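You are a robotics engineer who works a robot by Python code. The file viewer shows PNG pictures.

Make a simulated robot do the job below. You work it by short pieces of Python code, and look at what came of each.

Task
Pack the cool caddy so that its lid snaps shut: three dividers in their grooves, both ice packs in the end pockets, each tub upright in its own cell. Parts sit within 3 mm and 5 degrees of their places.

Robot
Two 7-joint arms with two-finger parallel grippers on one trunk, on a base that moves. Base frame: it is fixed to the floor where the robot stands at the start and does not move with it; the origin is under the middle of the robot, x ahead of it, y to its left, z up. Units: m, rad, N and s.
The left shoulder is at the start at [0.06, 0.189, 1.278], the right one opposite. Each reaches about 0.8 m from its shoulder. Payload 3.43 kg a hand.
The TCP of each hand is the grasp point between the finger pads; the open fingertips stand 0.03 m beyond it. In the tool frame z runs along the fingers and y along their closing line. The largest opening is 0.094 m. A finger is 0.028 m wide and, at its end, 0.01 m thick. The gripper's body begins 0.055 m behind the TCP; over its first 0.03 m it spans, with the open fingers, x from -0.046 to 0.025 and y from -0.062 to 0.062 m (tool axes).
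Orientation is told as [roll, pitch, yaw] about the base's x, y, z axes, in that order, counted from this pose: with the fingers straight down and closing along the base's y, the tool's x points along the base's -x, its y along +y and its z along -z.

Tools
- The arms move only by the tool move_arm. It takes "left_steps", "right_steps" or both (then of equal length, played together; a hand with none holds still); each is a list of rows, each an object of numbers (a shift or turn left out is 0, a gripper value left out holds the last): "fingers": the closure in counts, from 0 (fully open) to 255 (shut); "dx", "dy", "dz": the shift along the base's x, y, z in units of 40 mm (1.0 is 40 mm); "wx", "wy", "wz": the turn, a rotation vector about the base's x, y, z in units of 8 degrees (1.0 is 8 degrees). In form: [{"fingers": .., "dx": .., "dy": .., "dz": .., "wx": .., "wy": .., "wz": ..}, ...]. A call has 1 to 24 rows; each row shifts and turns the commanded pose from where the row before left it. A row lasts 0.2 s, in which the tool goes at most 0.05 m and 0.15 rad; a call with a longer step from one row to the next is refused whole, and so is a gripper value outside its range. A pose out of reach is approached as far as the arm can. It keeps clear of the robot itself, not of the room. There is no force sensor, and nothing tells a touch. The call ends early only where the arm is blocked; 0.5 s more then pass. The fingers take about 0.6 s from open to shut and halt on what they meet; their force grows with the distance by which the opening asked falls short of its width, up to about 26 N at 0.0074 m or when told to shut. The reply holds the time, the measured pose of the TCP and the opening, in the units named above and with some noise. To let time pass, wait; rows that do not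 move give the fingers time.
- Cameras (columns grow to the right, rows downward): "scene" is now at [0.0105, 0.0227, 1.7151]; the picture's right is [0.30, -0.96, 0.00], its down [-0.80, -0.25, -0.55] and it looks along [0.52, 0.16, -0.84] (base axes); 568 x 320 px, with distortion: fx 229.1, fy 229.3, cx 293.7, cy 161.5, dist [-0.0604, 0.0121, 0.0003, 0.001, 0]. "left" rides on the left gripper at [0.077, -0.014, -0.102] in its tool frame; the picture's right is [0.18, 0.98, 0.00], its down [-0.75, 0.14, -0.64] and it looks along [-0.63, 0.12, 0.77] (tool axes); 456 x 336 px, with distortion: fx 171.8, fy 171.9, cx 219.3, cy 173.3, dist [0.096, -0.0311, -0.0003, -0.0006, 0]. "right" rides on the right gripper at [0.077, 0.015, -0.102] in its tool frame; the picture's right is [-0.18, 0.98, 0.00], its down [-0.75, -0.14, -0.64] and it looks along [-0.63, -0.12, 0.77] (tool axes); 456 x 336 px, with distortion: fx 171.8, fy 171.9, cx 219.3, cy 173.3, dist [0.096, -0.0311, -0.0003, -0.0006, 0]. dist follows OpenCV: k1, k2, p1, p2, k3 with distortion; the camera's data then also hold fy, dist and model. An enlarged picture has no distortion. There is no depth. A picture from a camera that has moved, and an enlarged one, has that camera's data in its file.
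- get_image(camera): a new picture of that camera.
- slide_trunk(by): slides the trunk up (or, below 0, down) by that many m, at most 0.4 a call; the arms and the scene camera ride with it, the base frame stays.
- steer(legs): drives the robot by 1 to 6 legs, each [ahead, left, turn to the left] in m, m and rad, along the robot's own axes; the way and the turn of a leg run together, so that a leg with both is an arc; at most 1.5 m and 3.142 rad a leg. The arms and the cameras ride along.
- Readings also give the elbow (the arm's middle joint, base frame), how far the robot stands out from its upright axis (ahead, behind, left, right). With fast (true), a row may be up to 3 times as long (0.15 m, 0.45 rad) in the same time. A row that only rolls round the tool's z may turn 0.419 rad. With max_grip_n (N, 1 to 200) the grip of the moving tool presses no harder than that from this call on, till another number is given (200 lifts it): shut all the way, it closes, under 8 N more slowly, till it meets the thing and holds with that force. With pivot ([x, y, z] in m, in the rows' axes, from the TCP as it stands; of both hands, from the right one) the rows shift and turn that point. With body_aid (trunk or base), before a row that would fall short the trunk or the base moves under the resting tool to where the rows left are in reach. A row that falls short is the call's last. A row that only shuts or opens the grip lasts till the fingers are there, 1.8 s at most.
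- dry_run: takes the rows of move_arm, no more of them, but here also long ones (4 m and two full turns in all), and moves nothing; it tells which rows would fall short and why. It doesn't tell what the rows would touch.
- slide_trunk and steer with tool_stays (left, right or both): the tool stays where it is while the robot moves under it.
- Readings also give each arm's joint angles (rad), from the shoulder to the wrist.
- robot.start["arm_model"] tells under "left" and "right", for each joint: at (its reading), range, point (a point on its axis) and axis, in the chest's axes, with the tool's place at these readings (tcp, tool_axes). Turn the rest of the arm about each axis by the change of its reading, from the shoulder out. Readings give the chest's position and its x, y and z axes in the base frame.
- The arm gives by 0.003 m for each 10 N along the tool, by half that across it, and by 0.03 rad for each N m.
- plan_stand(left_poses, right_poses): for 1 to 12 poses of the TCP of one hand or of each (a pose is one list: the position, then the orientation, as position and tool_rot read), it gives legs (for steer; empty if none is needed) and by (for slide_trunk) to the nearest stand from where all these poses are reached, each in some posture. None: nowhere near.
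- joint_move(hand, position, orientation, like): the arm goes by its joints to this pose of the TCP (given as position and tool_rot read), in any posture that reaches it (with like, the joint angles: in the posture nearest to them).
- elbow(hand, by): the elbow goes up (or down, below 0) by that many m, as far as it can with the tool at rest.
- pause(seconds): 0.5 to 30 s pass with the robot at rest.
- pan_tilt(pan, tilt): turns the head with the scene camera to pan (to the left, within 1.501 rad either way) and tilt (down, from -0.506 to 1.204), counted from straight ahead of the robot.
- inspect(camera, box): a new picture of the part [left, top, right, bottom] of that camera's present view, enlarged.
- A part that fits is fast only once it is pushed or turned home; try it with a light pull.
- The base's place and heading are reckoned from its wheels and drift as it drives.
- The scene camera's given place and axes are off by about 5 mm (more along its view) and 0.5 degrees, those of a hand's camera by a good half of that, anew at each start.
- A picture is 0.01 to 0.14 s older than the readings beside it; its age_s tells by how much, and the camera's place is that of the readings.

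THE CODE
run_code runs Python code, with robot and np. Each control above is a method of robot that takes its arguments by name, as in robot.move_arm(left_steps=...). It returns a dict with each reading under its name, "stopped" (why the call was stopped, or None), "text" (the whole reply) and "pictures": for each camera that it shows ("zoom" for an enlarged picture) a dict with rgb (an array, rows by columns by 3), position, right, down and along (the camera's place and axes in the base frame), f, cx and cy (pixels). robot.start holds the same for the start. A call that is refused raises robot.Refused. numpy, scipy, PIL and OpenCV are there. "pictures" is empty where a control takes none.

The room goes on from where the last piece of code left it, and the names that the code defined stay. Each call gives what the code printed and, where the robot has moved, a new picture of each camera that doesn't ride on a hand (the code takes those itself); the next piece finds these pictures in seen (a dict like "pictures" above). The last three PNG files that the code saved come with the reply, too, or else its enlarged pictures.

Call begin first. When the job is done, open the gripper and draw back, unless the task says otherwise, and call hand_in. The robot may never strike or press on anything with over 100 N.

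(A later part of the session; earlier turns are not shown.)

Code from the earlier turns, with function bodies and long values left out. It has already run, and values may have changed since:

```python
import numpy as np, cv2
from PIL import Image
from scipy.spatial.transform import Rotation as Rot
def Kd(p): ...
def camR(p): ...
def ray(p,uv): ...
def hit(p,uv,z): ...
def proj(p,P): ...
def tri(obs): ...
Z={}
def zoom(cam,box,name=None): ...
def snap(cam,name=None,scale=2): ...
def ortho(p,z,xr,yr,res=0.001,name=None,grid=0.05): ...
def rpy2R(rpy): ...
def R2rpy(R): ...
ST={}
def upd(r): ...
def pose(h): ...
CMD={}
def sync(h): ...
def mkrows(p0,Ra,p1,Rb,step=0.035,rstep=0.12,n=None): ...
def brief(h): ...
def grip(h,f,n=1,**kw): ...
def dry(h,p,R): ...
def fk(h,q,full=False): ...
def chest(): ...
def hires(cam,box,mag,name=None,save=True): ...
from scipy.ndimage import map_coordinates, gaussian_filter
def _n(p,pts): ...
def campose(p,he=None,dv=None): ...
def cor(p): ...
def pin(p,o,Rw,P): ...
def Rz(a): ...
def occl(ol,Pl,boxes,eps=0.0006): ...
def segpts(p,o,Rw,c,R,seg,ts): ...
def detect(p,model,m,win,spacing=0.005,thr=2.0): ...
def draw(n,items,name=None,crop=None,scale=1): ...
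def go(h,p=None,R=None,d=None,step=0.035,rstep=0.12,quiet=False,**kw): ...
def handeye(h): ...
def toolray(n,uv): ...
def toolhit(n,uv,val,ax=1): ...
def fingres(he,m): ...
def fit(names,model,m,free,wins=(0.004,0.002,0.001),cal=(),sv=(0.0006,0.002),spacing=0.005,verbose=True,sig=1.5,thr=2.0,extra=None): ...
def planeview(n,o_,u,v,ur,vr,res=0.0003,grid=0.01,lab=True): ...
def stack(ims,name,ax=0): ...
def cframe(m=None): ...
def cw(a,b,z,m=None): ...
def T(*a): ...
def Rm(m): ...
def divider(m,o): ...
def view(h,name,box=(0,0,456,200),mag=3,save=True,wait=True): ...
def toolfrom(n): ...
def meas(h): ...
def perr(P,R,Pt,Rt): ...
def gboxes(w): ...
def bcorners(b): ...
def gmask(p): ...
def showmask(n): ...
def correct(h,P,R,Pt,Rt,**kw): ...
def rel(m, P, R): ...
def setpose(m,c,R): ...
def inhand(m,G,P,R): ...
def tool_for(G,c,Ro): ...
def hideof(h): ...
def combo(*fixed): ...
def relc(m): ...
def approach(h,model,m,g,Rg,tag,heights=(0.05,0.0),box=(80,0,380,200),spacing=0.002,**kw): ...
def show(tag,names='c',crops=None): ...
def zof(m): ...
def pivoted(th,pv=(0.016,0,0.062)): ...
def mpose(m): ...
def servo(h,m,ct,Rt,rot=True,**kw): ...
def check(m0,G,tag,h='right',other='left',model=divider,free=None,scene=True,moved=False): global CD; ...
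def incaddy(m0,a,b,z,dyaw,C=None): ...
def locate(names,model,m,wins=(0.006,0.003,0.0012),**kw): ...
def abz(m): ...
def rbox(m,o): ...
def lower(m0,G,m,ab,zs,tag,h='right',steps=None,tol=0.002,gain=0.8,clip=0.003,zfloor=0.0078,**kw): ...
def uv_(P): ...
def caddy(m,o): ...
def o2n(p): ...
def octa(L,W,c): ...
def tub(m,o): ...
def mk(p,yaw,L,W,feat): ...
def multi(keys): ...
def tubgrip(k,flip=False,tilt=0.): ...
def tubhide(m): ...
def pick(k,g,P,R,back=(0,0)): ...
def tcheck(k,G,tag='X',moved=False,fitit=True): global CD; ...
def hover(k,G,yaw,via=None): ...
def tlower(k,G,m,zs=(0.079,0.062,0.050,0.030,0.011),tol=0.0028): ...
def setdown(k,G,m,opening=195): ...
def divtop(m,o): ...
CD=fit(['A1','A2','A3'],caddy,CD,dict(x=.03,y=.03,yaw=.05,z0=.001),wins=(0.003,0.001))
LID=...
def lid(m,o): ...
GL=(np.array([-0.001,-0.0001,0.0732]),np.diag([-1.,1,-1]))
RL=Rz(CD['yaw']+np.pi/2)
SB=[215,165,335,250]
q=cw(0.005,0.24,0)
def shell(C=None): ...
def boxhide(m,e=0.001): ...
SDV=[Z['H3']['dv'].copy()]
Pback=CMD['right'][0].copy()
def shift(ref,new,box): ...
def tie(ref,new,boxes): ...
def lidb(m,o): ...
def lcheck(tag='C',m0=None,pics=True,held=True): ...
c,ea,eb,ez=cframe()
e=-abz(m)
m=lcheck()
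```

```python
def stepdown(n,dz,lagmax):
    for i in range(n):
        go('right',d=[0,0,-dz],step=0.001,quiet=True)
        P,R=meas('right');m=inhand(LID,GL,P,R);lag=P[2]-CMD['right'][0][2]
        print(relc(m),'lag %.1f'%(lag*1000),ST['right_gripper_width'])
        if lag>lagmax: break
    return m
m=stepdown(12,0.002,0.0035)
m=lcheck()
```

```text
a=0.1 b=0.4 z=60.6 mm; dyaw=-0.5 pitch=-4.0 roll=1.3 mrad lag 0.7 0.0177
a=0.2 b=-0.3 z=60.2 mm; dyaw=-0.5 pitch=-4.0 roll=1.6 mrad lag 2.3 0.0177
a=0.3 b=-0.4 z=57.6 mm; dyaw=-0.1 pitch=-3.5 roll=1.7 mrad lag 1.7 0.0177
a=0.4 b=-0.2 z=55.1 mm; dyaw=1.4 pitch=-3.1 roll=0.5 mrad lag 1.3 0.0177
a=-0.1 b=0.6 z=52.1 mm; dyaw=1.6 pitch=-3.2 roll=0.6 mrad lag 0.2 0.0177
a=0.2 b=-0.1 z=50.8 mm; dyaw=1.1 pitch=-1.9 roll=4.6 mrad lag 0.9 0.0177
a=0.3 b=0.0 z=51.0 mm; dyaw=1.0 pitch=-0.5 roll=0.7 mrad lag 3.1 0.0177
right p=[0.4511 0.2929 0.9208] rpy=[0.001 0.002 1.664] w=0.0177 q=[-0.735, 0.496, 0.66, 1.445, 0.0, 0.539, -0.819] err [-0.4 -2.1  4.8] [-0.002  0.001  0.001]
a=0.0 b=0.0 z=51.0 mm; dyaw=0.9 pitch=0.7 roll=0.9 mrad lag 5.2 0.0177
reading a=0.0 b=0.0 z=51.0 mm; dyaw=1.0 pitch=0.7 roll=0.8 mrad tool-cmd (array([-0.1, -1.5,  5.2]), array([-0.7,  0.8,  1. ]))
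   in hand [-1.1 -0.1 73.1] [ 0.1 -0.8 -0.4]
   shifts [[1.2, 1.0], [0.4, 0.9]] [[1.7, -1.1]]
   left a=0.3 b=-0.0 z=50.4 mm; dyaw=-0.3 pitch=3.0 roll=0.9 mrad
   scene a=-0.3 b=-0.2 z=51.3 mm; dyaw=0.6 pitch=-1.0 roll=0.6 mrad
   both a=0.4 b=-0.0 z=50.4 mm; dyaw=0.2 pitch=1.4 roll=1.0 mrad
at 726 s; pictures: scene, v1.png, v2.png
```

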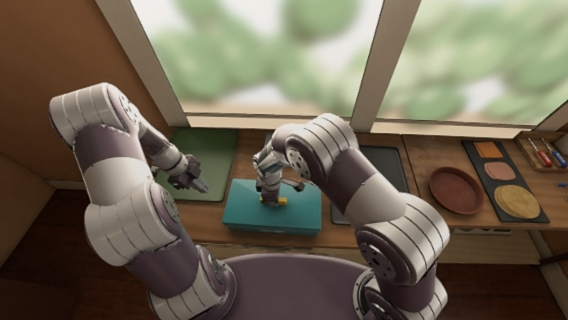

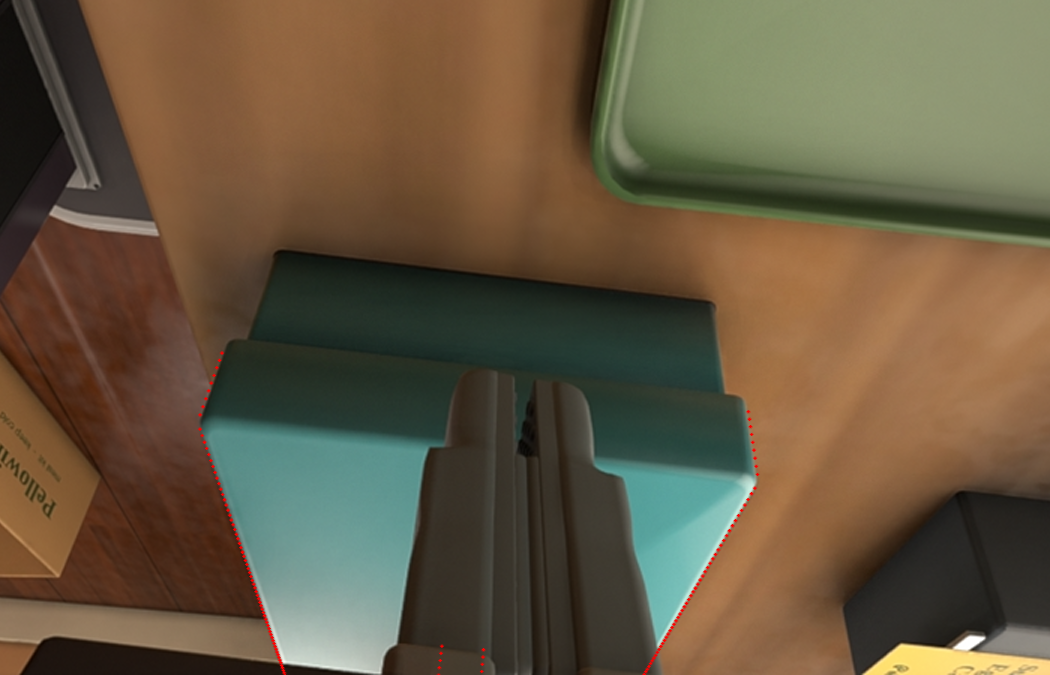

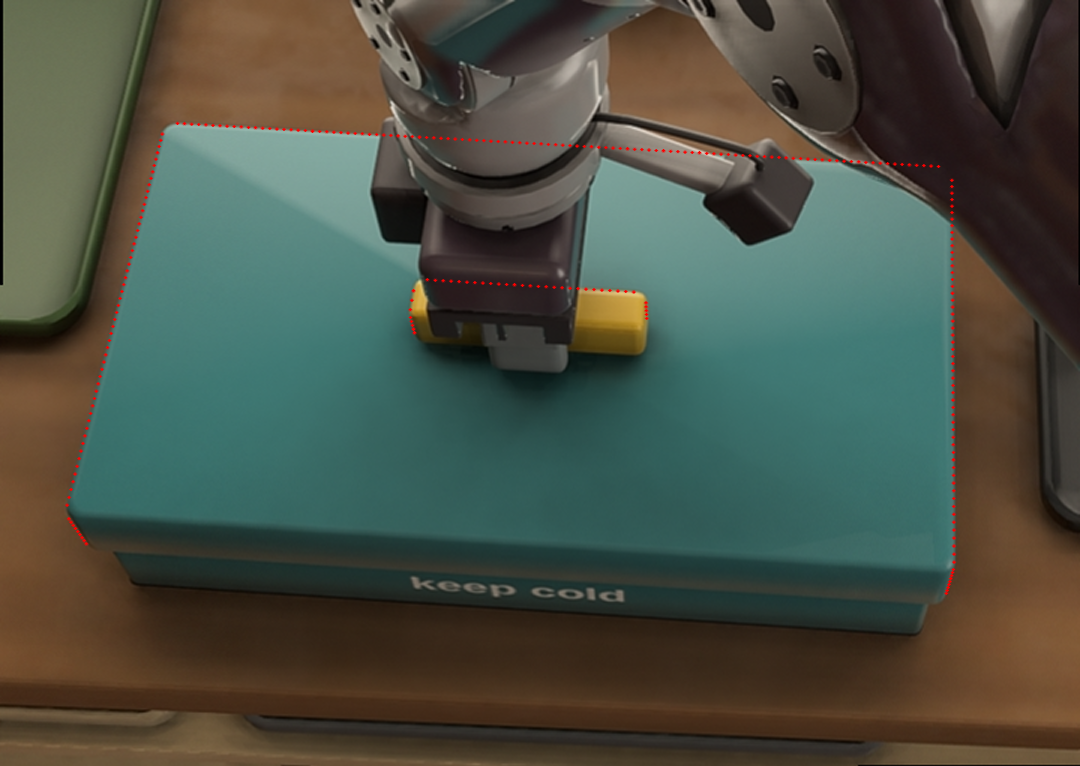

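```python
m=stepdown(6,0.0015,0.0115)
m=lcheck(pics=False)
draw('Cc',[],name='v2');
```

```text
right p=[0.4511 0.2929 0.9207] rpy=[0.001 0.002 1.664] w=0.0177 q=[-0.737, 0.496, 0.66, 1.445, 0.0, 0.539, -0.819] err [-0.4 -2.1  6.2] [-0.002  0.001  0.001]
a=0.2 b=0.0 z=51.0 mm; dyaw=1.0 pitch=0.7 roll=-0.5 mrad lag 6.6 0.0177
right p=[0.4511 0.2929 0.9207] rpy=[-0.001  0.002  1.664] w=0.0177 q=[-0.737, 0.497, 0.66, 1.443, -0.002, 0.539, -0.819] err [-0.4 -2.1  7.7] [-0.002 -0.001  0.001]
a=0.2 b=0.0 z=50.9 mm; dyaw=1.0 pitch=0.6 roll=-0.6 mrad lag 8.1 0.0177
right p=[0.4511 0.2929 0.9206] rpy=[-0.003  0.001  1.664] w=0.0177 q=[-0.737, 0.499, 0.66, 1.443, 0.0, 0.539, -0.819] err [-0.4 -2.1  9.1] [-0.001 -0.003  0.001]
a=0.2 b=0.2 z=50.8 mm; dyaw=1.0 pitch=-0.3 roll=-1.8 mrad lag 9.5 0.0177
right p=[0.4512 0.2936 0.9207] rpy=[-0.003  0.001  1.664] w=0.0177 q=[-0.735, 0.499, 0.658, 1.442, 0.0, 0.539, -0.82] err [-0.3 -1.4 10.7] [-0.001 -0.003  0.001]
a=0.3 b=0.6 z=50.9 mm; dyaw=1.1 pitch=-1.7 roll=-1.9 mrad lag 11.0 0.0177
right p=[0.4512 0.2936 0.9207] rpy=[-0.003 -0.001  1.664] w=0.0177 q=[-0.735, 0.501, 0.658, 1.442, 0.002, 0.539, -0.82] err [-0.3 -1.4 12.2] [ 0.001 -0.003  0.001]
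a=0.3 b=0.3 z=50.1 mm; dyaw=1.0 pitch=-2.7 roll=-3.3 mrad lag 11.7 0.0177
reading a=0.3 b=0.4 z=50.0 mm; dyaw=0.9 pitch=-2.9 roll=-3.3 mrad tool-cmd (array([-0.1, -1.5, 11.6]), array([ 3.2, -3.1,  0.9]))
   in hand [-1.  -0.1 72.8] [-2.2  1.9 -0.1]
   shifts [[3.2, -0.2], [2.0, -0.6]] [[0.5, -2.7]]
   left a=0.0 b=0.4 z=49.8 mm; dyaw=-4.2 pitch=-1.2 roll=-3.3 mrad
   scene a=-0.3 b=-0.1 z=50.0 mm; dyaw=-0.0 pitch=-2.9 roll=-2.9 mrad
   both a=0.3 b=-0.1 z=49.9 mm; dyaw=-1.5 pitch=-1.4 roll=-3.2 mrad
at 732 s; pictures: scene, v2.png
```

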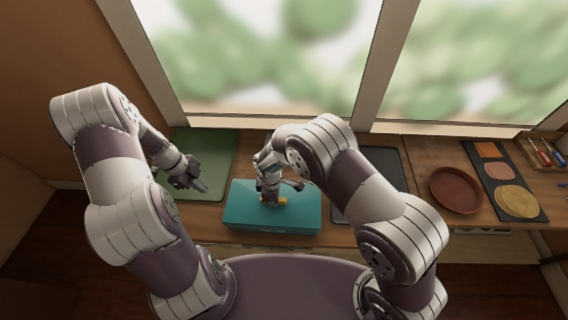

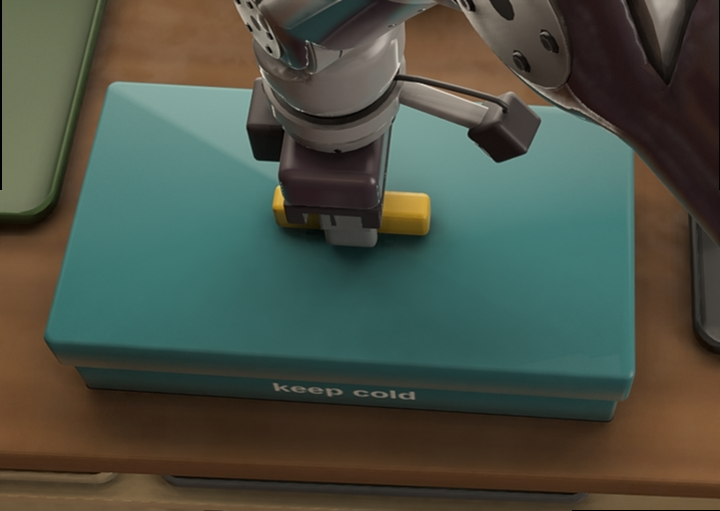

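```python
def stepz(dzs):
    for dz in dzs:
        p0,Ra=CMD['right'];rows=mkrows(p0,Ra,p0+[0,0,dz],Ra,0.001)
        r=upd(robot.move_arm(right_steps=rows));CMD['right']=(p0+[0,0,dz],Ra)
        P,R=meas('right');m=inhand(LID,GL,P,R);lag=P[2]-CMD['right'][0][2]
        print(relc(m),'lag %.1f'%(lag*1000),ST['right_gripper_width'],r['stopped'])
        if r['stopped']: print(r['text']);break
    return m
m=stepz([0.004,0.004,0.003,0.0015,0.0015,0.001])
m=lcheck(pics=False)
draw('Cc',[],name='v2');
```

```text
a=0.3 b=0.4 z=49.9 mm; dyaw=0.9 pitch=-2.5 roll=-1.8 mrad lag 7.5 0.0177 None
a=-0.1 b=0.4 z=50.7 mm; dyaw=0.6 pitch=0.8 roll=-0.7 mrad lag 4.4 0.0177 None
a=-0.3 b=0.3 z=50.8 mm; dyaw=0.2 pitch=1.6 roll=1.3 mrad lag 1.4 0.0177 None
a=-0.3 b=0.2 z=50.7 mm; dyaw=0.2 pitch=1.8 roll=1.5 mrad lag -0.1 0.0177 None
a=-0.7 b=-0.8 z=54.0 mm; dyaw=0.6 pitch=-3.3 roll=1.0 mrad lag 1.6 0.0177 None
a=-0.1 b=0.2 z=55.3 mm; dyaw=-0.0 pitch=-3.8 roll=1.0 mrad lag 2.0 0.0177 None
reading a=-0.1 b=0.2 z=55.3 mm; dyaw=-0.0 pitch=-3.8 roll=1.0 mrad tool-cmd (array([-0.2, -1.7,  2. ]), array([ 3.7,  1.3, -0. ]))
   in hand [-1.1 -0.2 72.6] [ 1.4 -1.5 -0.4]
   shifts [[0.6, 1.1], [-0.1, 1.1]] [[1.7, -0.2]]
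   left a=-0.0 b=0.2 z=54.9 mm; dyaw=-0.3 pitch=-2.4 roll=1.0 mrad
   scene a=-0.6 b=-0.2 z=56.2 mm; dyaw=1.0 pitch=-6.7 roll=0.8 mrad
   both a=0.1 b=0.1 z=55.1 mm; dyaw=0.2 pitch=-3.1 roll=1.0 mrad
at 741 s; pictures: scene, v2.png
```

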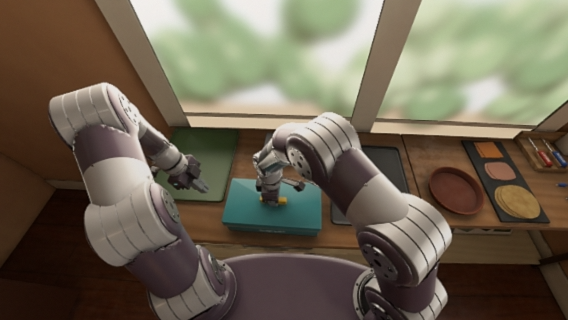

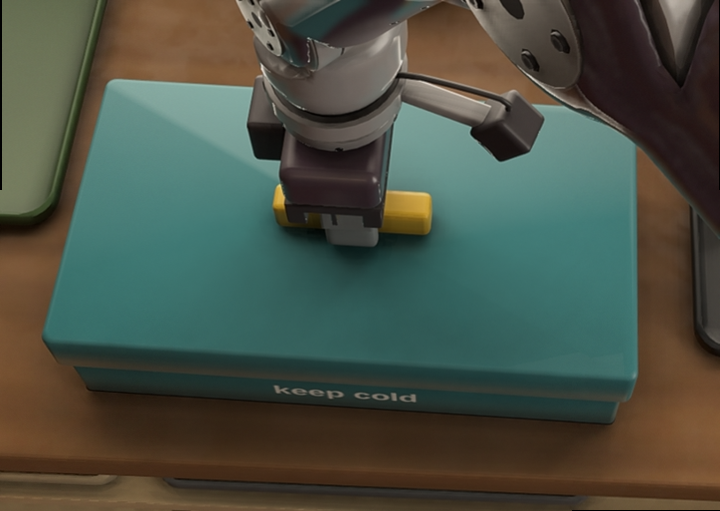

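```python
def press(n,dz,lagmax,zsnap=0.0485):
    for i in range(n):
        m=stepz([-dz]);P,R=pose('right');lag=P[2]-CMD['right'][0][2]
        if ST['stopped'] or lag>lagmax or zof(m)<zsnap: break
    return m
m=stepz([-0.004,-0.004,-0.004])
m=press(10,0.0015,0.0185)
m=lcheck(pics=False)
draw('Cc',[],name='v2');
```

```text
a=1.2 b=-0.8 z=50.6 mm; dyaw=0.6 pitch=-2.2 roll=1.4 mrad lag 1.3 0.0177 None
a=0.4 b=0.3 z=50.6 mm; dyaw=1.8 pitch=-0.6 roll=1.0 mrad lag 5.2 0.0177 None
a=0.1 b=0.1 z=50.4 mm; dyaw=2.2 pitch=-0.3 roll=-2.5 mrad lag 9.0 0.0177 None
a=0.1 b=0.2 z=50.2 mm; dyaw=2.3 pitch=-0.5 roll=-2.7 mrad lag 10.4 0.0177 None
a=0.1 b=0.3 z=50.2 mm; dyaw=2.3 pitch=-1.8 roll=-2.8 mrad lag 11.8 0.0177 None
a=0.7 b=0.2 z=49.3 mm; dyaw=1.2 pitch=-4.2 roll=-1.9 mrad lag 12.4 0.0177 None
a=0.7 b=0.2 z=49.2 mm; dyaw=1.2 pitch=-4.9 roll=-2.0 mrad lag 13.9 0.0177 None
a=0.8 b=0.3 z=49.3 mm; dyaw=1.2 pitch=-6.1 roll=-2.2 mrad lag 15.4 0.0177 None
a=0.5 b=0.6 z=47.7 mm; dyaw=0.7 pitch=-8.5 roll=-1.8 mrad lag 15.3 0.0177 None
reading a=0.5 b=0.6 z=47.5 mm; dyaw=2.3 pitch=-8.0 roll=-1.7 mrad tool-cmd (array([ 0.2, -1.5, 15.1]), array([ 8.2, -1. ,  2.3]))
   in hand [-0.5 -0.  70.2] [-1.8  7.2 -0.4]
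   shifts [[4.0, -0.4], [2.9, -0.8]] [[0.7, -3.2]]
   left a=-0.5 b=0.5 z=48.4 mm; dyaw=-7.9 pitch=-9.5 roll=-1.8 mrad
   scene a=0.2 b=0.2 z=48.4 mm; dyaw=1.2 pitch=-10.1 roll=-1.0 mrad
   both a=0.2 b=0.1 z=49.1 mm; dyaw=-1.1 pitch=-6.2 roll=-1.4 mrad
at 754 s; pictures: scene, v2.png
```

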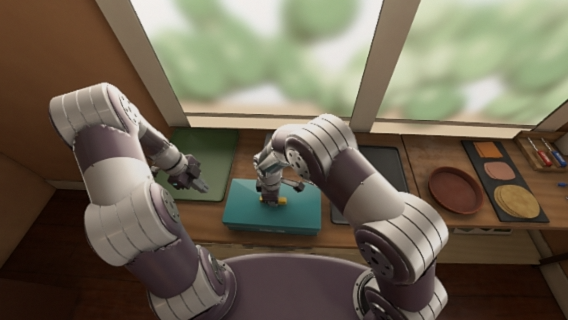

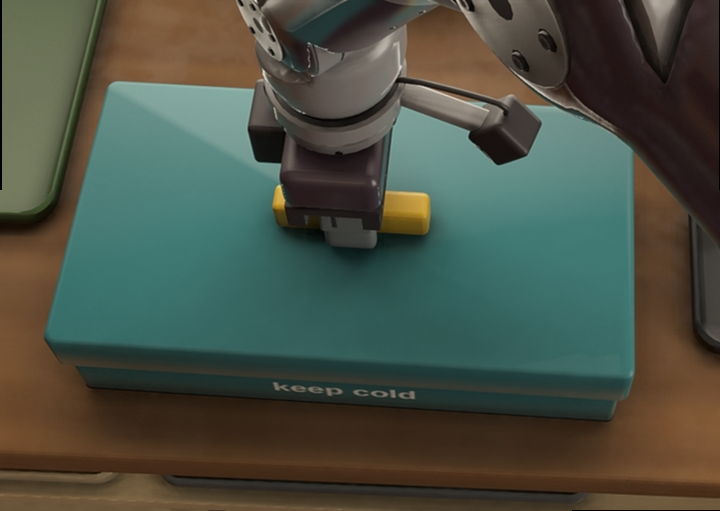

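```python
GL=(np.array([-0.0005,0.0,0.0702]),GL[1])
def gauge():
    hires('scene',SB,6,'Fc',save=False)
    a=shift('REFc','Fc',(15,150,90,235));b=shift('REFc','Fc',(265,383,425,412));c_=shift('Cc','Fc',(375,180,445,250))
    print('      tray',np.round(a,2),'caddy',np.round(b-a,2),'handle',np.round(c_-a,2))
gauge()
for dz in (0.004,0.004,0.003,0.002,0.001,0.001,0.0007,0.0007,0.0007,0.0007):
    m=stepz([dz]);gauge()
    if zof(m)>0.0535: break
Image.new('RGB',(8,8)).save('n.png')
```

```text
tray [ 1.02 -1.43] caddy [-0.31 -1.75] handle [-1.06  1.43]
a=0.3 b=0.2 z=50.3 mm; dyaw=2.5 pitch=-9.5 roll=-0.1 mrad lag 10.9 0.0177 None
      tray [ 1.21 -0.96] caddy [-0.51 -1.58] handle [-0.87  1.71]
a=-0.4 b=0.6 z=50.6 mm; dyaw=1.7 pitch=-9.8 roll=0.6 mrad lag 7.3 0.0177 None
      tray [ 1.56 -1.37] caddy [-0.4  -0.49] handle [-0.51  2.71]
a=0.3 b=-0.4 z=50.5 mm; dyaw=1.7 pitch=-8.1 roll=2.0 mrad lag 4.2 0.0177 None
      tray [1.15 0.02] caddy [ 0.17 -1.02] handle [1.34 1.9 ]
a=0.4 b=-0.8 z=51.0 mm; dyaw=1.4 pitch=-4.7 roll=1.2 mrad lag 2.6 0.0177 None
      tray [1.27 0.29] caddy [ 0.08 -0.93] handle [0.78 1.65]
a=0.3 b=0.1 z=50.9 mm; dyaw=1.4 pitch=-2.9 roll=1.2 mrad lag 1.5 0.0177 None
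      tray [1.34 0.34] caddy [ 0.04 -0.94] handle [0.43 1.35]
a=0.3 b=-0.9 z=51.9 mm; dyaw=0.9 pitch=-2.1 roll=1.4 mrad lag 1.5 0.0177 None
      tray [1.28 0.29] caddy [ 0.03 -0.88] handle [0.36 0.4 ]
a=0.4 b=0.2 z=53.8 mm; dyaw=1.3 pitch=-3.1 roll=0.8 mrad lag 2.7 0.0177 None
      tray [1.28 0.28] caddy [ 0.03 -0.89] handle [ 0.23 -0.63]
at 763 s; pictures: scene, n.png
```

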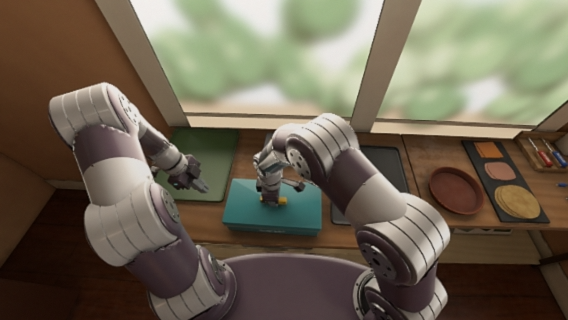

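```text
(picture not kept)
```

```python
go('right',d=[0,0,0.012],step=0.002,quiet=True);go('right',d=[0,0,0.045],step=0.01,quiet=True)
Rlev=CMD['right'][1].copy()
go('right',[0.52,0.08,1.0],[0,0,1.0],step=0.025,rstep=0.07,quiet=True)
go('right',[0.52,0.03,1.01],[0,0,0.1],step=0.025,rstep=0.07)
Rtilt=Rz(0.1)@rpy2R([0.72,0,0])
dry('right',[0.52,0.05,1.0],Rtilt)
RLf=Rz(-1.5)@rpy2R([0,-0.7,0])
dry('left',[0.49,0.31,1.0],RLf)
```

```text
right p=[0.5199 0.029  1.0119] rpy=[ 0.    -0.001  0.099] w=0.0177 q=[-0.002, 0.101, 0.642, 1.763, 0.0, 0.632, 0.01] err [-0.1 -1.   1.9] [ 0.    -0.001 -0.001]
every row is in reach
every row is in reach
at 772 s; pictures: scene
```

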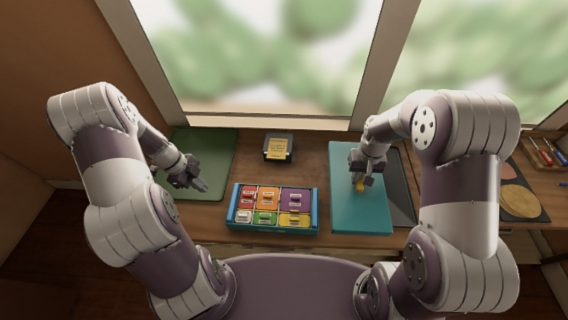

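```python
Lobs=CMD['left'][0].copy(),CMD['left'][1].copy()
go('right',[0.52,0.05,1.0],Rtilt,step=0.01,rstep=0.05)
go('left',d=[0,0,0.04],quiet=True);grip('left',0)
go('left',[0.49,0.33,1.0],RLf,step=0.02,rstep=0.06)
view('left','UL',box=(60,60,400,200),mag=4);
```

```text
right p=[0.5194 0.049  1.0026] rpy=[ 0.714 -0.003  0.098] w=0.0177 q=[0.326, 0.305, 0.679, 1.67, 0.869, 0.96, -1.004] err [-0.6 -1.   2.6] [-0.006 -0.004 -0.002]
left width 0.0937 None
left p=[0.4887 0.3278 1.0003] rpy=[-0.004 -0.694 -1.499] w=0.0937 q=[0.159, 0.333, 0.595, 1.759, 0.944, 0.883, -2.548] err [-1.3 -2.2  0.3] [ 0.006  0.003 -0.002]
at 781 s; pictures: scene, UL.png
```

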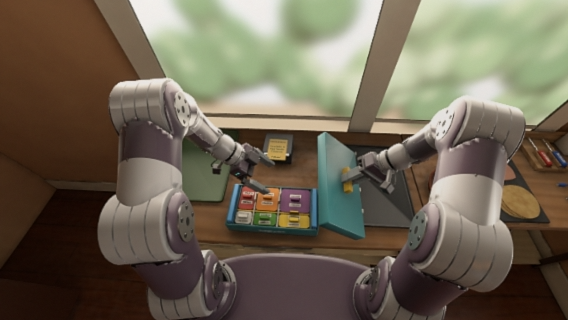

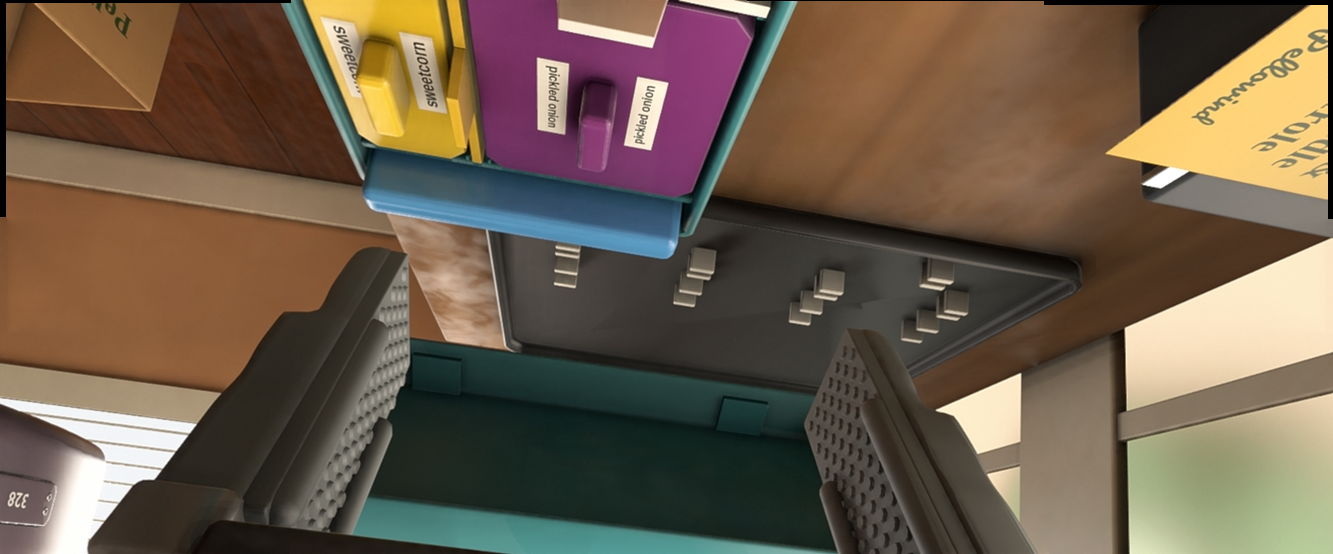

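```python
hires('left',[140,135,290,200],6,'UL2',save=False)
def bright(n,g=0.55):
    p=Z[n];p['rgb0']=p.get('rgb0',p['rgb']);p['rgb']=(255*(p['rgb0']/255.)**g).astype(np.uint8)
bright('UL2')
P,R=meas('right');ml=inhand(LID,GL,P,R);c_,Rl_=mpose(ml)
im1=Z['UL2']['rgb']
im2=planeview('UL2',c_+Rl_@[0,-0.0825,0],Rl_[:,0],Rl_[:,2],(-0.125,0.125),(-0.01,0.045),0.0002)
stack([cv2.resize(im1,None,fx=1.35,fy=1.35,interpolation=cv2.INTER_CUBIC),im2],'v');
```

```text
at 782 s; pictures: scene, v.png
```

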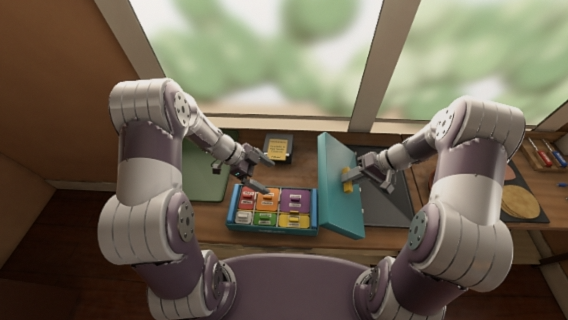

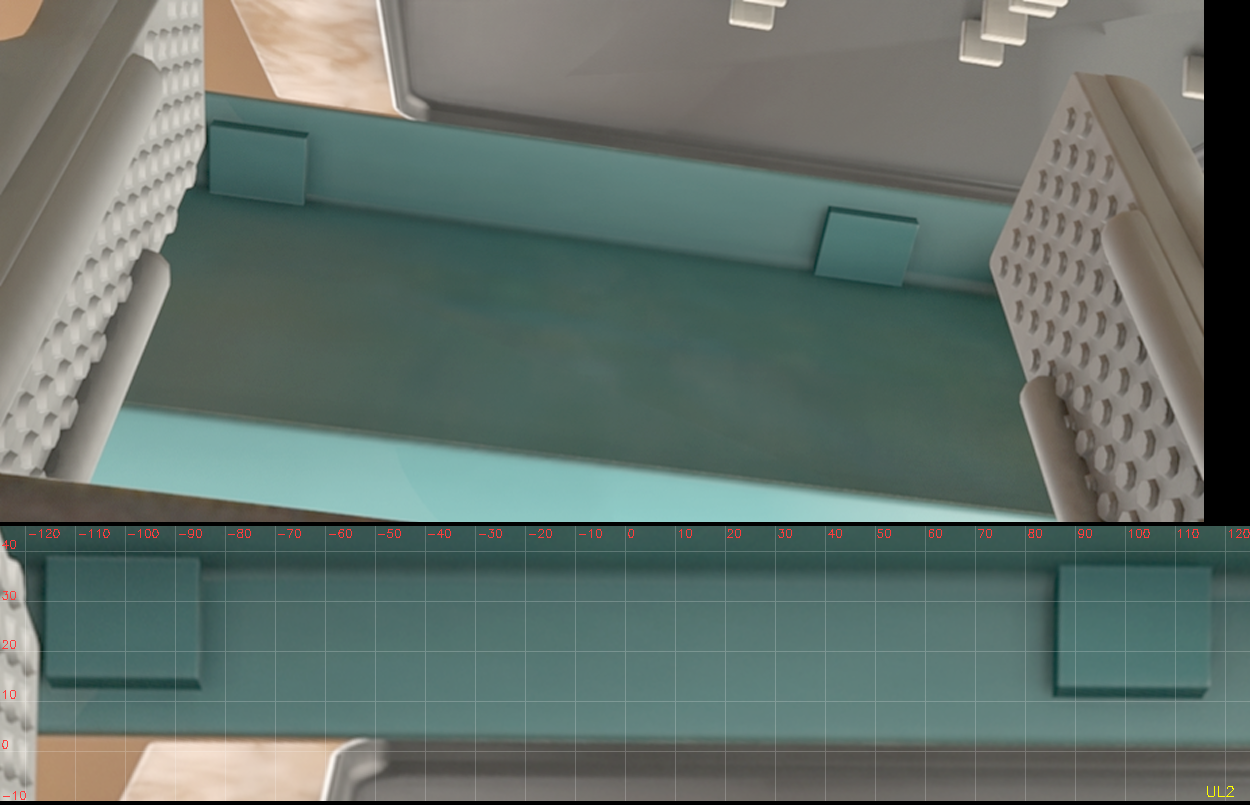

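```python
go('left',Lobs[0]+[0,0,0.04],Lobs[1],step=0.02,rstep=0.06,quiet=True);go('left',Lobs[0],Lobs[1]);grip('left',250)
go('right',[0.52,0.03,1.01],[0,0,0.1],step=0.01,rstep=0.05)
go('right',[0.52,-0.02,0.99],[0,0,0.9],step=0.02,rstep=0.07,quiet=True)
view('right','P3',save=False);P,R=toolfrom('P3')
m=fit(['P3'],lid,inhand(LID,GL,P,R),dict(x=.002,y=.001,z=.003,yaw=.01,pitch=.03,roll=.02),wins=(0.004,0.002,0.001),sv=None,spacing=0.003,thr=3);GL=rel(m,P,R);print(GL)
Pt,Rt=tool_for(GL,cw(0,0,0.090),RL)
go('right',[0.50,-0.03,0.975],Rt,step=0.02,rstep=0.07,quiet=True)
view('left','REFb',save=False);hires('scene',SB,6,'REFc',save=False);Z['REFc']['dv']=Z['H3']['dv'].copy()
Z['REFc']['hide']=hideof('right')+boxhide(inhand(LID,GL,*pose('right')),0.004)
locate(['REFb'],caddy,CD,wins=(0.004,0.002,0.001));locate(['REFc'],caddy,CD,wins=(0.006,0.003,0.0015),sv=(0.004,0.006))
draw('REFb',[(caddy,CD)],name='v1',crop=(300,150,1000,600));draw('REFc',[(caddy,CD)],name='v2')
go('right',Pt+[0,0,0.012],Rt,quiet=True,step=0.025);go('right',Pt,step=0.01)
m=lcheck(pics=False)
```

```text
left p=[0.4346 0.5343 0.9607] rpy=[-0.003 -0.316 -1.547] w=0.0937 q=[0.562, 0.398, 0.569, 1.682, 0.379, 0.726, -2.531] err [0.4 0.5 0.7] [0.004 0.003 0.002]
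left width 0.0012 None
right p=[0.5205 0.0296 1.0129] rpy=[-0.001 -0.004  0.102] w=0.0177 q=[-0.002, 0.173, 0.536, 1.84, 0.0, 0.588, 0.01] err [ 0.5 -0.4  2.9] [-0.001 -0.004  0.002]
x=0.5214±0.0003, y=-0.0220±0.0003, z=0.9222±0.0001, yaw=0.8988±0.0012, pitch=0.0057±0.0018, roll=-0.0011±0.0019
  P3 107 med 0.03 [0. 0. 0. 0. 0. 0.]
(array([-0.0001, -0.0002,  0.0698]), array([[-0.9999, -0.0008, -0.0103],
       [-0.0008,  1.    ,  0.0013],
       [ 0.0103,  0.0013, -0.9999]]))
_d=0.0000±1.0000
  REFb 86 med 0.24 [ 0.2 -0.2 -0.5  0.9 -0.   1.7]
_d=0.0000±1.0000
  REFc 381 med 0.23 [ 0.8 -3.3  5.3 -5.6  0.5 -4.4]
right p=[0.4506 0.2918 0.9589] rpy=[ 0.002 -0.012  1.662] w=0.0177 q=[-0.728, 0.459, 0.517, 1.583, 0.019, 0.572, -0.841] err [-0.7 -1.7  2.1] [ 0.002  0.001 -0.002]
reading a=-0.0 b=-1.8 z=92.4 mm; dyaw=-2.9 pitch=-2.4 roll=0.0 mrad tool-cmd (array([ 0.2, -1.9,  2.4]), array([ 2.4,  0.2, -2.9]))
   in hand [-0.2 -0.2 69.8] [-0.5 -1.5 -0.6]
   shifts [[-0.3, 0.9], [-0.7, 0.8]] [[1.6, 0.1]]
   left a=-0.1 b=-1.8 z=92.5 mm; dyaw=-2.9 pitch=-3.0 roll=0.0 mrad
   scene a=-0.7 b=-2.6 z=93.6 mm; dyaw=-3.0 pitch=-6.0 roll=0.2 mrad
   both a=-0.8 b=-2.7 z=93.9 mm; dyaw=-4.3 pitch=-3.7 roll=-0.2 mrad
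at 802 s; pictures: scene, v1.png, v2.png
```

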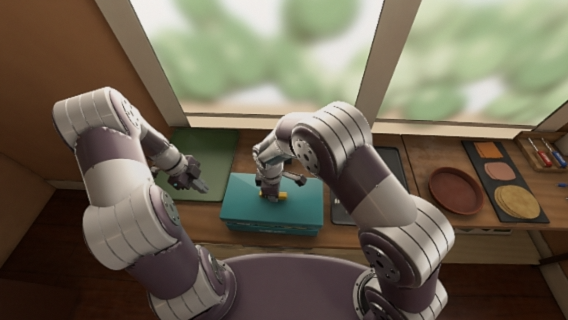

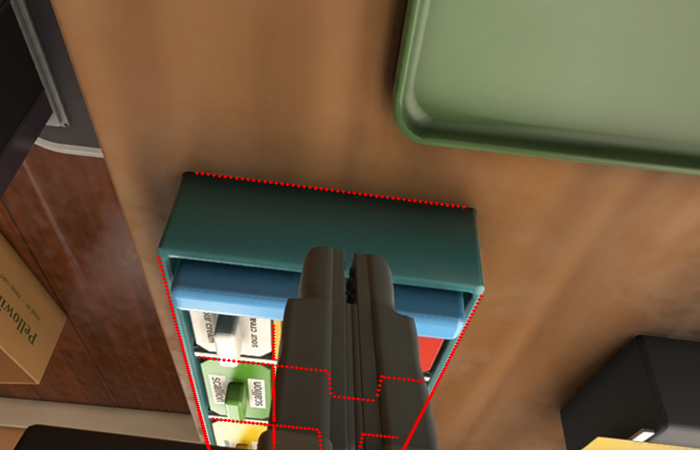

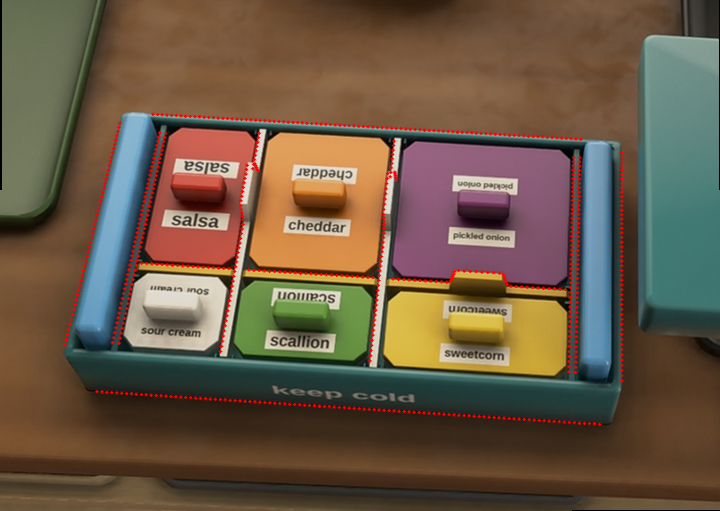

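```python
c,ea,eb,ez=cframe()
p0,Ra=CMD['right'];go('right',p0+0.0004*ea+0.002*eb,Rot.from_rotvec([-0.002,0,0.003]).as_matrix()@Ra,step=0.002,quiet=True)
go('right',d=[0,0,0.064-0.0925],step=0.004,quiet=True)
m=lcheck(pics=False)
e=-abz(m)
if np.linalg.norm(e[:2])>0.0007: go('right',d=0.8*(e[0]*ea+e[1]*eb),step=0.002,quiet=True);m=lcheck(pics=False)
def gauge(ref='Gc'):
    hires('scene',SB,6,'Fc',save=False)
    b=shift('REFc','Fc',(265,383,425,412));l=shift(ref,'Fc',(30,325,75,372));r_=shift(ref,'Fc',(610,362,650,408));b2=shift(ref,'Fc',(265,388,425,412))
    print('      text',np.round(b,2),' lid corners vs text',np.round(l-b2,2),np.round(r_-b2,2))
Z['Gc']=Z['Cc']
for dz in(-0.003,-0.003,-0.002,-0.002,-0.002,-0.002):
    m=stepz([dz]);hires('scene',SB,6,'Fc',save=False);print('      text',np.round(shift('REFc','Fc',(265,388,425,412)),2))
Image.new('RGB',(8,8)).save('n.png')
```

```text
reading a=0.2 b=-0.1 z=63.5 mm; dyaw=-2.1 pitch=-3.6 roll=0.3 mrad tool-cmd (array([ 0.1, -2.3,  2. ]), array([ 5.6,  0.6, -5.1]))
   in hand [-0.2 -0.2 69.8] [-0.6 -1.4 -0.6]
   shifts [[-0.3, 0.9], [-0.8, 0.8]] [[1.6, 0.1]]
   left a=0.2 b=-0.1 z=63.4 mm; dyaw=-3.7 pitch=-2.9 roll=0.3 mrad
   scene a=-0.5 b=-0.3 z=64.4 mm; dyaw=-2.6 pitch=-6.7 roll=0.3 mrad
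   both a=0.1 b=-0.2 z=63.6 mm; dyaw=-4.8 pitch=-3.2 roll=0.4 mrad
a=-0.0 b=-0.3 z=60.1 mm; dyaw=-2.9 pitch=-3.0 roll=1.0 mrad lag 1.6 0.0177 None
      text [1.6  0.06]
a=0.0 b=0.8 z=57.2 mm; dyaw=-2.6 pitch=-3.3 roll=0.5 mrad lag 1.7 0.0177 None
      text [1.63 0.06]
a=0.1 b=0.7 z=55.3 mm; dyaw=-2.2 pitch=-3.7 roll=1.4 mrad lag 1.8 0.0177 None
      text [ 1.67 -0.02]
a=0.5 b=-0.1 z=53.7 mm; dyaw=-2.4 pitch=-2.6 roll=1.2 mrad lag 2.2 0.0177 None
      text [1.62 0.04]
a=0.2 b=-0.1 z=51.1 mm; dyaw=-2.6 pitch=-3.2 roll=-0.0 mrad lag 1.6 0.0177 None
      text [1.62 0.06]
a=0.4 b=0.4 z=50.8 mm; dyaw=-0.7 pitch=0.1 roll=0.9 mrad lag 3.3 0.0177 None
      text [ 1.5  -0.32]
at 814 s; pictures: scene, n.png
```

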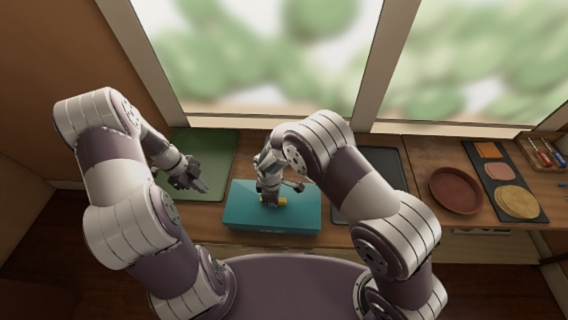

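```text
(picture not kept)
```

```python
def g2():
    hires('scene',SB,6,'Fc',save=False);b=shift('REFc','Fc',(265,388,425,412));b2=shift('Gc','Fc',(265,388,425,412));h=shift('Gc','Fc',(385,185,440,245))
    print('      text',np.round(b,2),'handle vs text',np.round(h-b2,2));return b[1],(h-b2)[1]
hires('scene',SB,6,'Gc',save=False)
for dz in(-0.003,-0.003,-0.003):
    m=stepz([dz]);g2()
upd(robot.pause(seconds=1.5))
for dz in(0.004,0.004,0.002,0.001,0.0006,0.0006,0.0006,0.0006,0.0006):
    m=stepz([dz]);f,h=g2()
    if f>0.30 or h<-0.8: break
Image.new('RGB',(8,8)).save('n.png')
```

```text
a=0.5 b=0.1 z=51.0 mm; dyaw=-0.8 pitch=-1.6 roll=-0.4 mrad lag 6.5 0.0177 None
      text [ 1.17 -1.12] handle vs text [ 0.59 -0.05]
a=0.5 b=0.5 z=51.3 mm; dyaw=-1.2 pitch=-1.8 roll=-1.8 mrad lag 9.8 0.0177 None
      text [ 0.73 -1.88] handle vs text [0.66 0.09]
a=0.6 b=0.6 z=51.2 mm; dyaw=-0.7 pitch=-3.0 roll=-3.2 mrad lag 12.7 0.0177 None
      text [ 0.66 -2.41] handle vs text [0.42 0.09]
a=0.6 b=0.5 z=50.9 mm; dyaw=-2.4 pitch=-0.5 roll=-2.4 mrad lag 8.4 0.0177 None
      text [ 0.76 -1.72] handle vs text [ 0.31 -0.05]
a=0.3 b=0.2 z=51.1 mm; dyaw=-1.5 pitch=0.6 roll=-0.7 mrad lag 4.6 0.0177 None
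      text [ 1.34 -1.  ] handle vs text [ 0.86 -0.12]
a=0.3 b=0.2 z=51.1 mm; dyaw=-2.0 pitch=0.9 roll=-1.0 mrad lag 2.6 0.0177 None
      text [ 1.81 -0.19] handle vs text [ 0.85 -0.1 ]
a=0.3 b=0.2 z=51.1 mm; dyaw=-2.0 pitch=1.1 roll=-1.0 mrad lag 1.6 0.0177 None
      text [ 1.84 -0.02] handle vs text [ 0.98 -0.11]
a=0.3 b=0.2 z=51.2 mm; dyaw=-2.1 pitch=1.2 roll=-1.0 mrad lag 1.1 0.0177 None
      text [ 1.82 -0.04] handle vs text [ 0.89 -0.11]
a=0.3 b=0.1 z=51.2 mm; dyaw=-2.6 pitch=1.4 roll=-1.0 mrad lag 0.5 0.0177 None
      text [1.85 0.13] handle vs text [ 0.68 -0.26]
a=0.3 b=0.1 z=51.2 mm; dyaw=-2.0 pitch=1.4 roll=-0.9 mrad lag -0.1 0.0177 None
      text [1.81 0.11] handle vs text [ 0.99 -0.13]
a=0.4 b=0.1 z=51.3 mm; dyaw=-2.6 pitch=1.4 roll=-0.9 mrad lag -0.6 0.0177 None
      text [1.85 0.3 ] handle vs text [ 0.74 -0.27]
a=0.3 b=0.1 z=51.3 mm; dyaw=-2.6 pitch=1.4 roll=-0.9 mrad lag -1.2 0.0177 None
      text [1.82 0.27] handle vs text [ 0.7  -0.27]
at 830 s; pictures: scene, n.png
```

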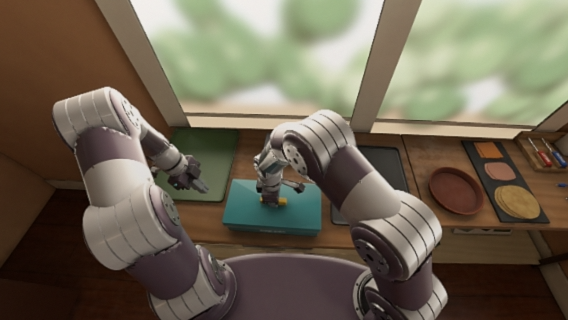

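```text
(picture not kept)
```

```python
for dz in(-0.003,-0.003,-0.003):
    m=stepz([dz])
g2()
m=stepz([0.003,0.0015]);g2()
grip('right',140)
go('right',d=[0,0,0.03],step=0.008);g2()
go('right',d=[0,0,0.06],step=0.02,quiet=True);grip('right',0)
go('right',[0.50,0.10,1.0],[0,0,1.66],quiet=True);view('right','E1',save=False)
go('right',[0.42,0.02,1.02],[0,0,0.6],quiet=True)
view('left','E2',save=False);hires('scene',SB,6,'E3')
```

```text
a=0.4 b=0.0 z=51.4 mm; dyaw=-2.0 pitch=1.4 roll=-0.9 mrad lag 1.9 0.0177 None
a=0.3 b=0.1 z=51.4 mm; dyaw=-2.0 pitch=0.9 roll=-1.1 mrad lag 4.9 0.0177 None
a=0.4 b=0.2 z=51.2 mm; dyaw=-2.1 pitch=-0.6 roll=-2.4 mrad lag 7.7 0.0177 None
      text [ 0.97 -1.19] handle vs text [0.75 0.  ]
a=0.4 b=0.2 z=51.1 mm; dyaw=-2.6 pitch=-0.2 roll=-1.2 mrad lag 4.6 0.0177 None
a=0.4 b=0.2 z=51.1 mm; dyaw=-2.1 pitch=-0.7 roll=-1.0 mrad lag 3.1 0.0177 None
      text [ 2.27 -0.73] handle vs text [ 1.04 -0.1 ]
right width 0.0427 None
right p=[0.4513 0.2935 0.9457] rpy=[-0.001 -0.011  1.661] w=0.0427 q=[-0.735, 0.494, 0.527, 1.562, 0.014, 0.55, -0.831] err [-0.2 -2.   0.9] [ 0.003 -0.002 -0.006]
      text [ 1.5  -0.36] handle vs text [ 0.95 -0.11]
right width 0.0941 None
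at 845 s; pictures: scene, E3.png
```

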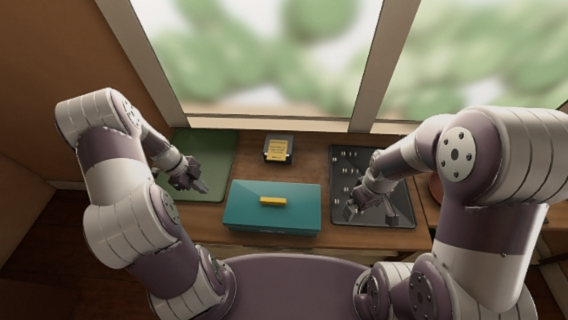

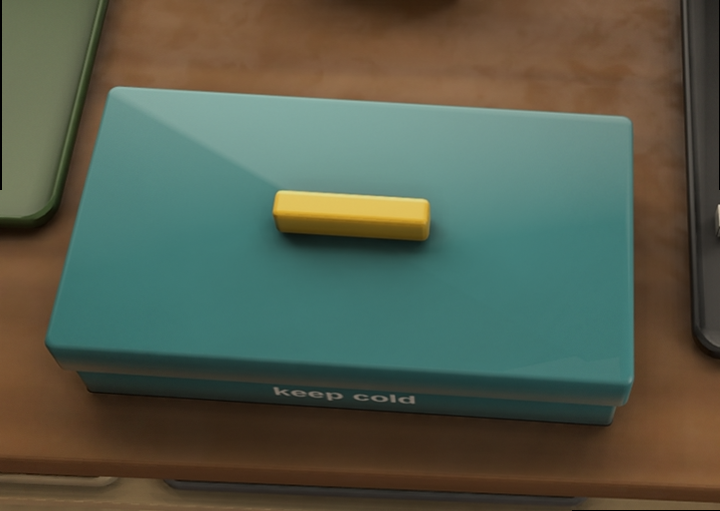

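```python
print(tie('REFb','E2',[(465,300,515,345),(745,335,795,375)]),tie('REFc','E3',[(265,388,425,412)]))
mf=fit(['E1','E2','E3'],lidb,dict(m,bottom=False),dict(x=.002,y=.002,z=.002,yaw=.01,pitch=.01,roll=.01),wins=(0.003,0.0015,0.001),sv=None,spacing=0.003,thr=3);print(relc(mf))
go('left',d=[0,0.03,0.06],quiet=True)
go('left',[0.34,0.62,1.05],[0,0,-0.3],quiet=True);grip('left',0)
go('right',[0.36,-0.20,1.05],[0,0,0.11],quiet=True)
r=upd(robot.pause(seconds=3));print(r['text'])
hires('scene',[140,115,430,250],3.5,'final');
```

```text
[[0.0, 0.0], [-0.3, 0.1]] [[0.7, 1.3]]
x=0.4511±0.0001, y=0.2943±0.0001, z=0.8468±0.0003, yaw=1.6628±0.0010, pitch=-0.0008±0.0024, roll=0.0057±0.0028
  E1 41 med 0.28 [0. 0. 0. 0. 0. 0.]
  E2 68 med 0.53 [ 0.2 -0.2 -0.5  0.9 -0.   1.7]
  E3 240 med 0.19 [ 0.8 -3.3  5.3 -5.6  0.5 -4.4]
a=-0.3 b=-0.1 z=49.8 mm; dyaw=-0.6 pitch=-0.8 roll=5.7 mrad
left width 0.0941 None
time: 855.8
left_position: [0.3389, 0.6184, 1.0516]
left_tool_rot: [0.002, 0.006, -0.302]
left_gripper_width: 0.0941
left_joint angles: [0.791, 0.072, 0.511, 1.901, -0.012, 0.66, -1.19]
left_elbow: [0.2211, 0.4649, 1.4462]
right_position: [0.3593, -0.2005, 1.0484]
right_tool_rot: [0.0, 0.0, 0.111]
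right_gripper_width: 0.0941
right_joint angles: [0.937, -0.084, 0.525, 2.133, 0.002, 0.567, -0.939]
right_elbow: [0.2396, -0.0753, 1.4639]
trunk travel left (down, up): [-0.749, 0.241]
robot x, y, heading: [0.102, 0.1688, 0.11]
stands out: [0.341, 0.26, 0.481, 0.461]
chest position: [0.1032, 0.1722, 1.1764]
chest axes: [[0.994, 0.1091, -0.0005], [-0.1091, 0.994, -0.0001], [0.0004, 0.0001, 1.0]]
head pan, tilt: [0.051, 0.949]
at 856 s; pictures: scene, final.png
```

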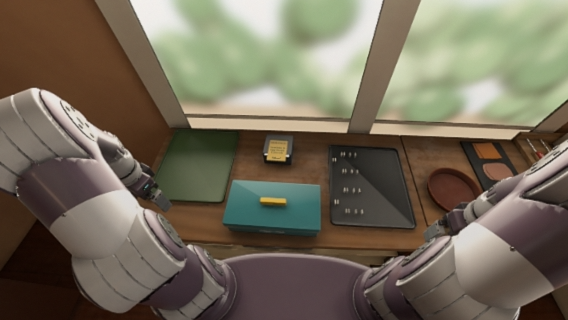

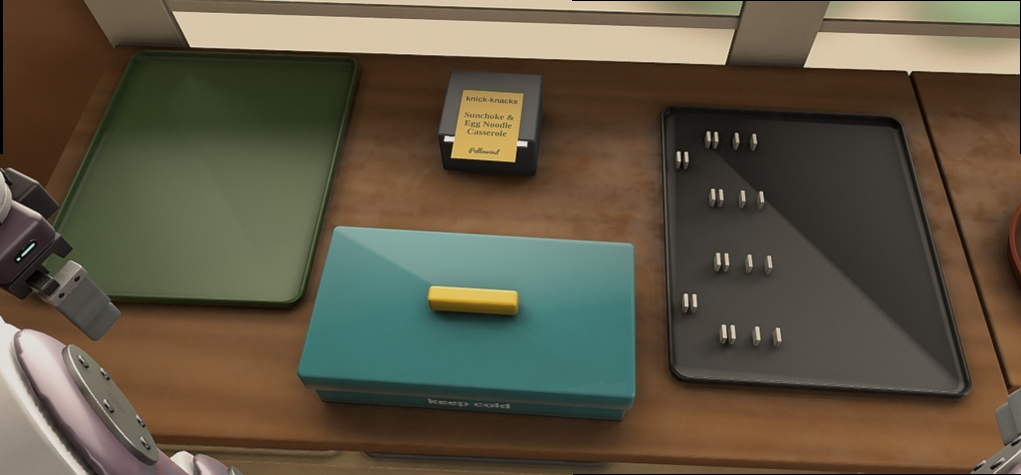

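Request:
hand_in()

```text
Handed in.
```

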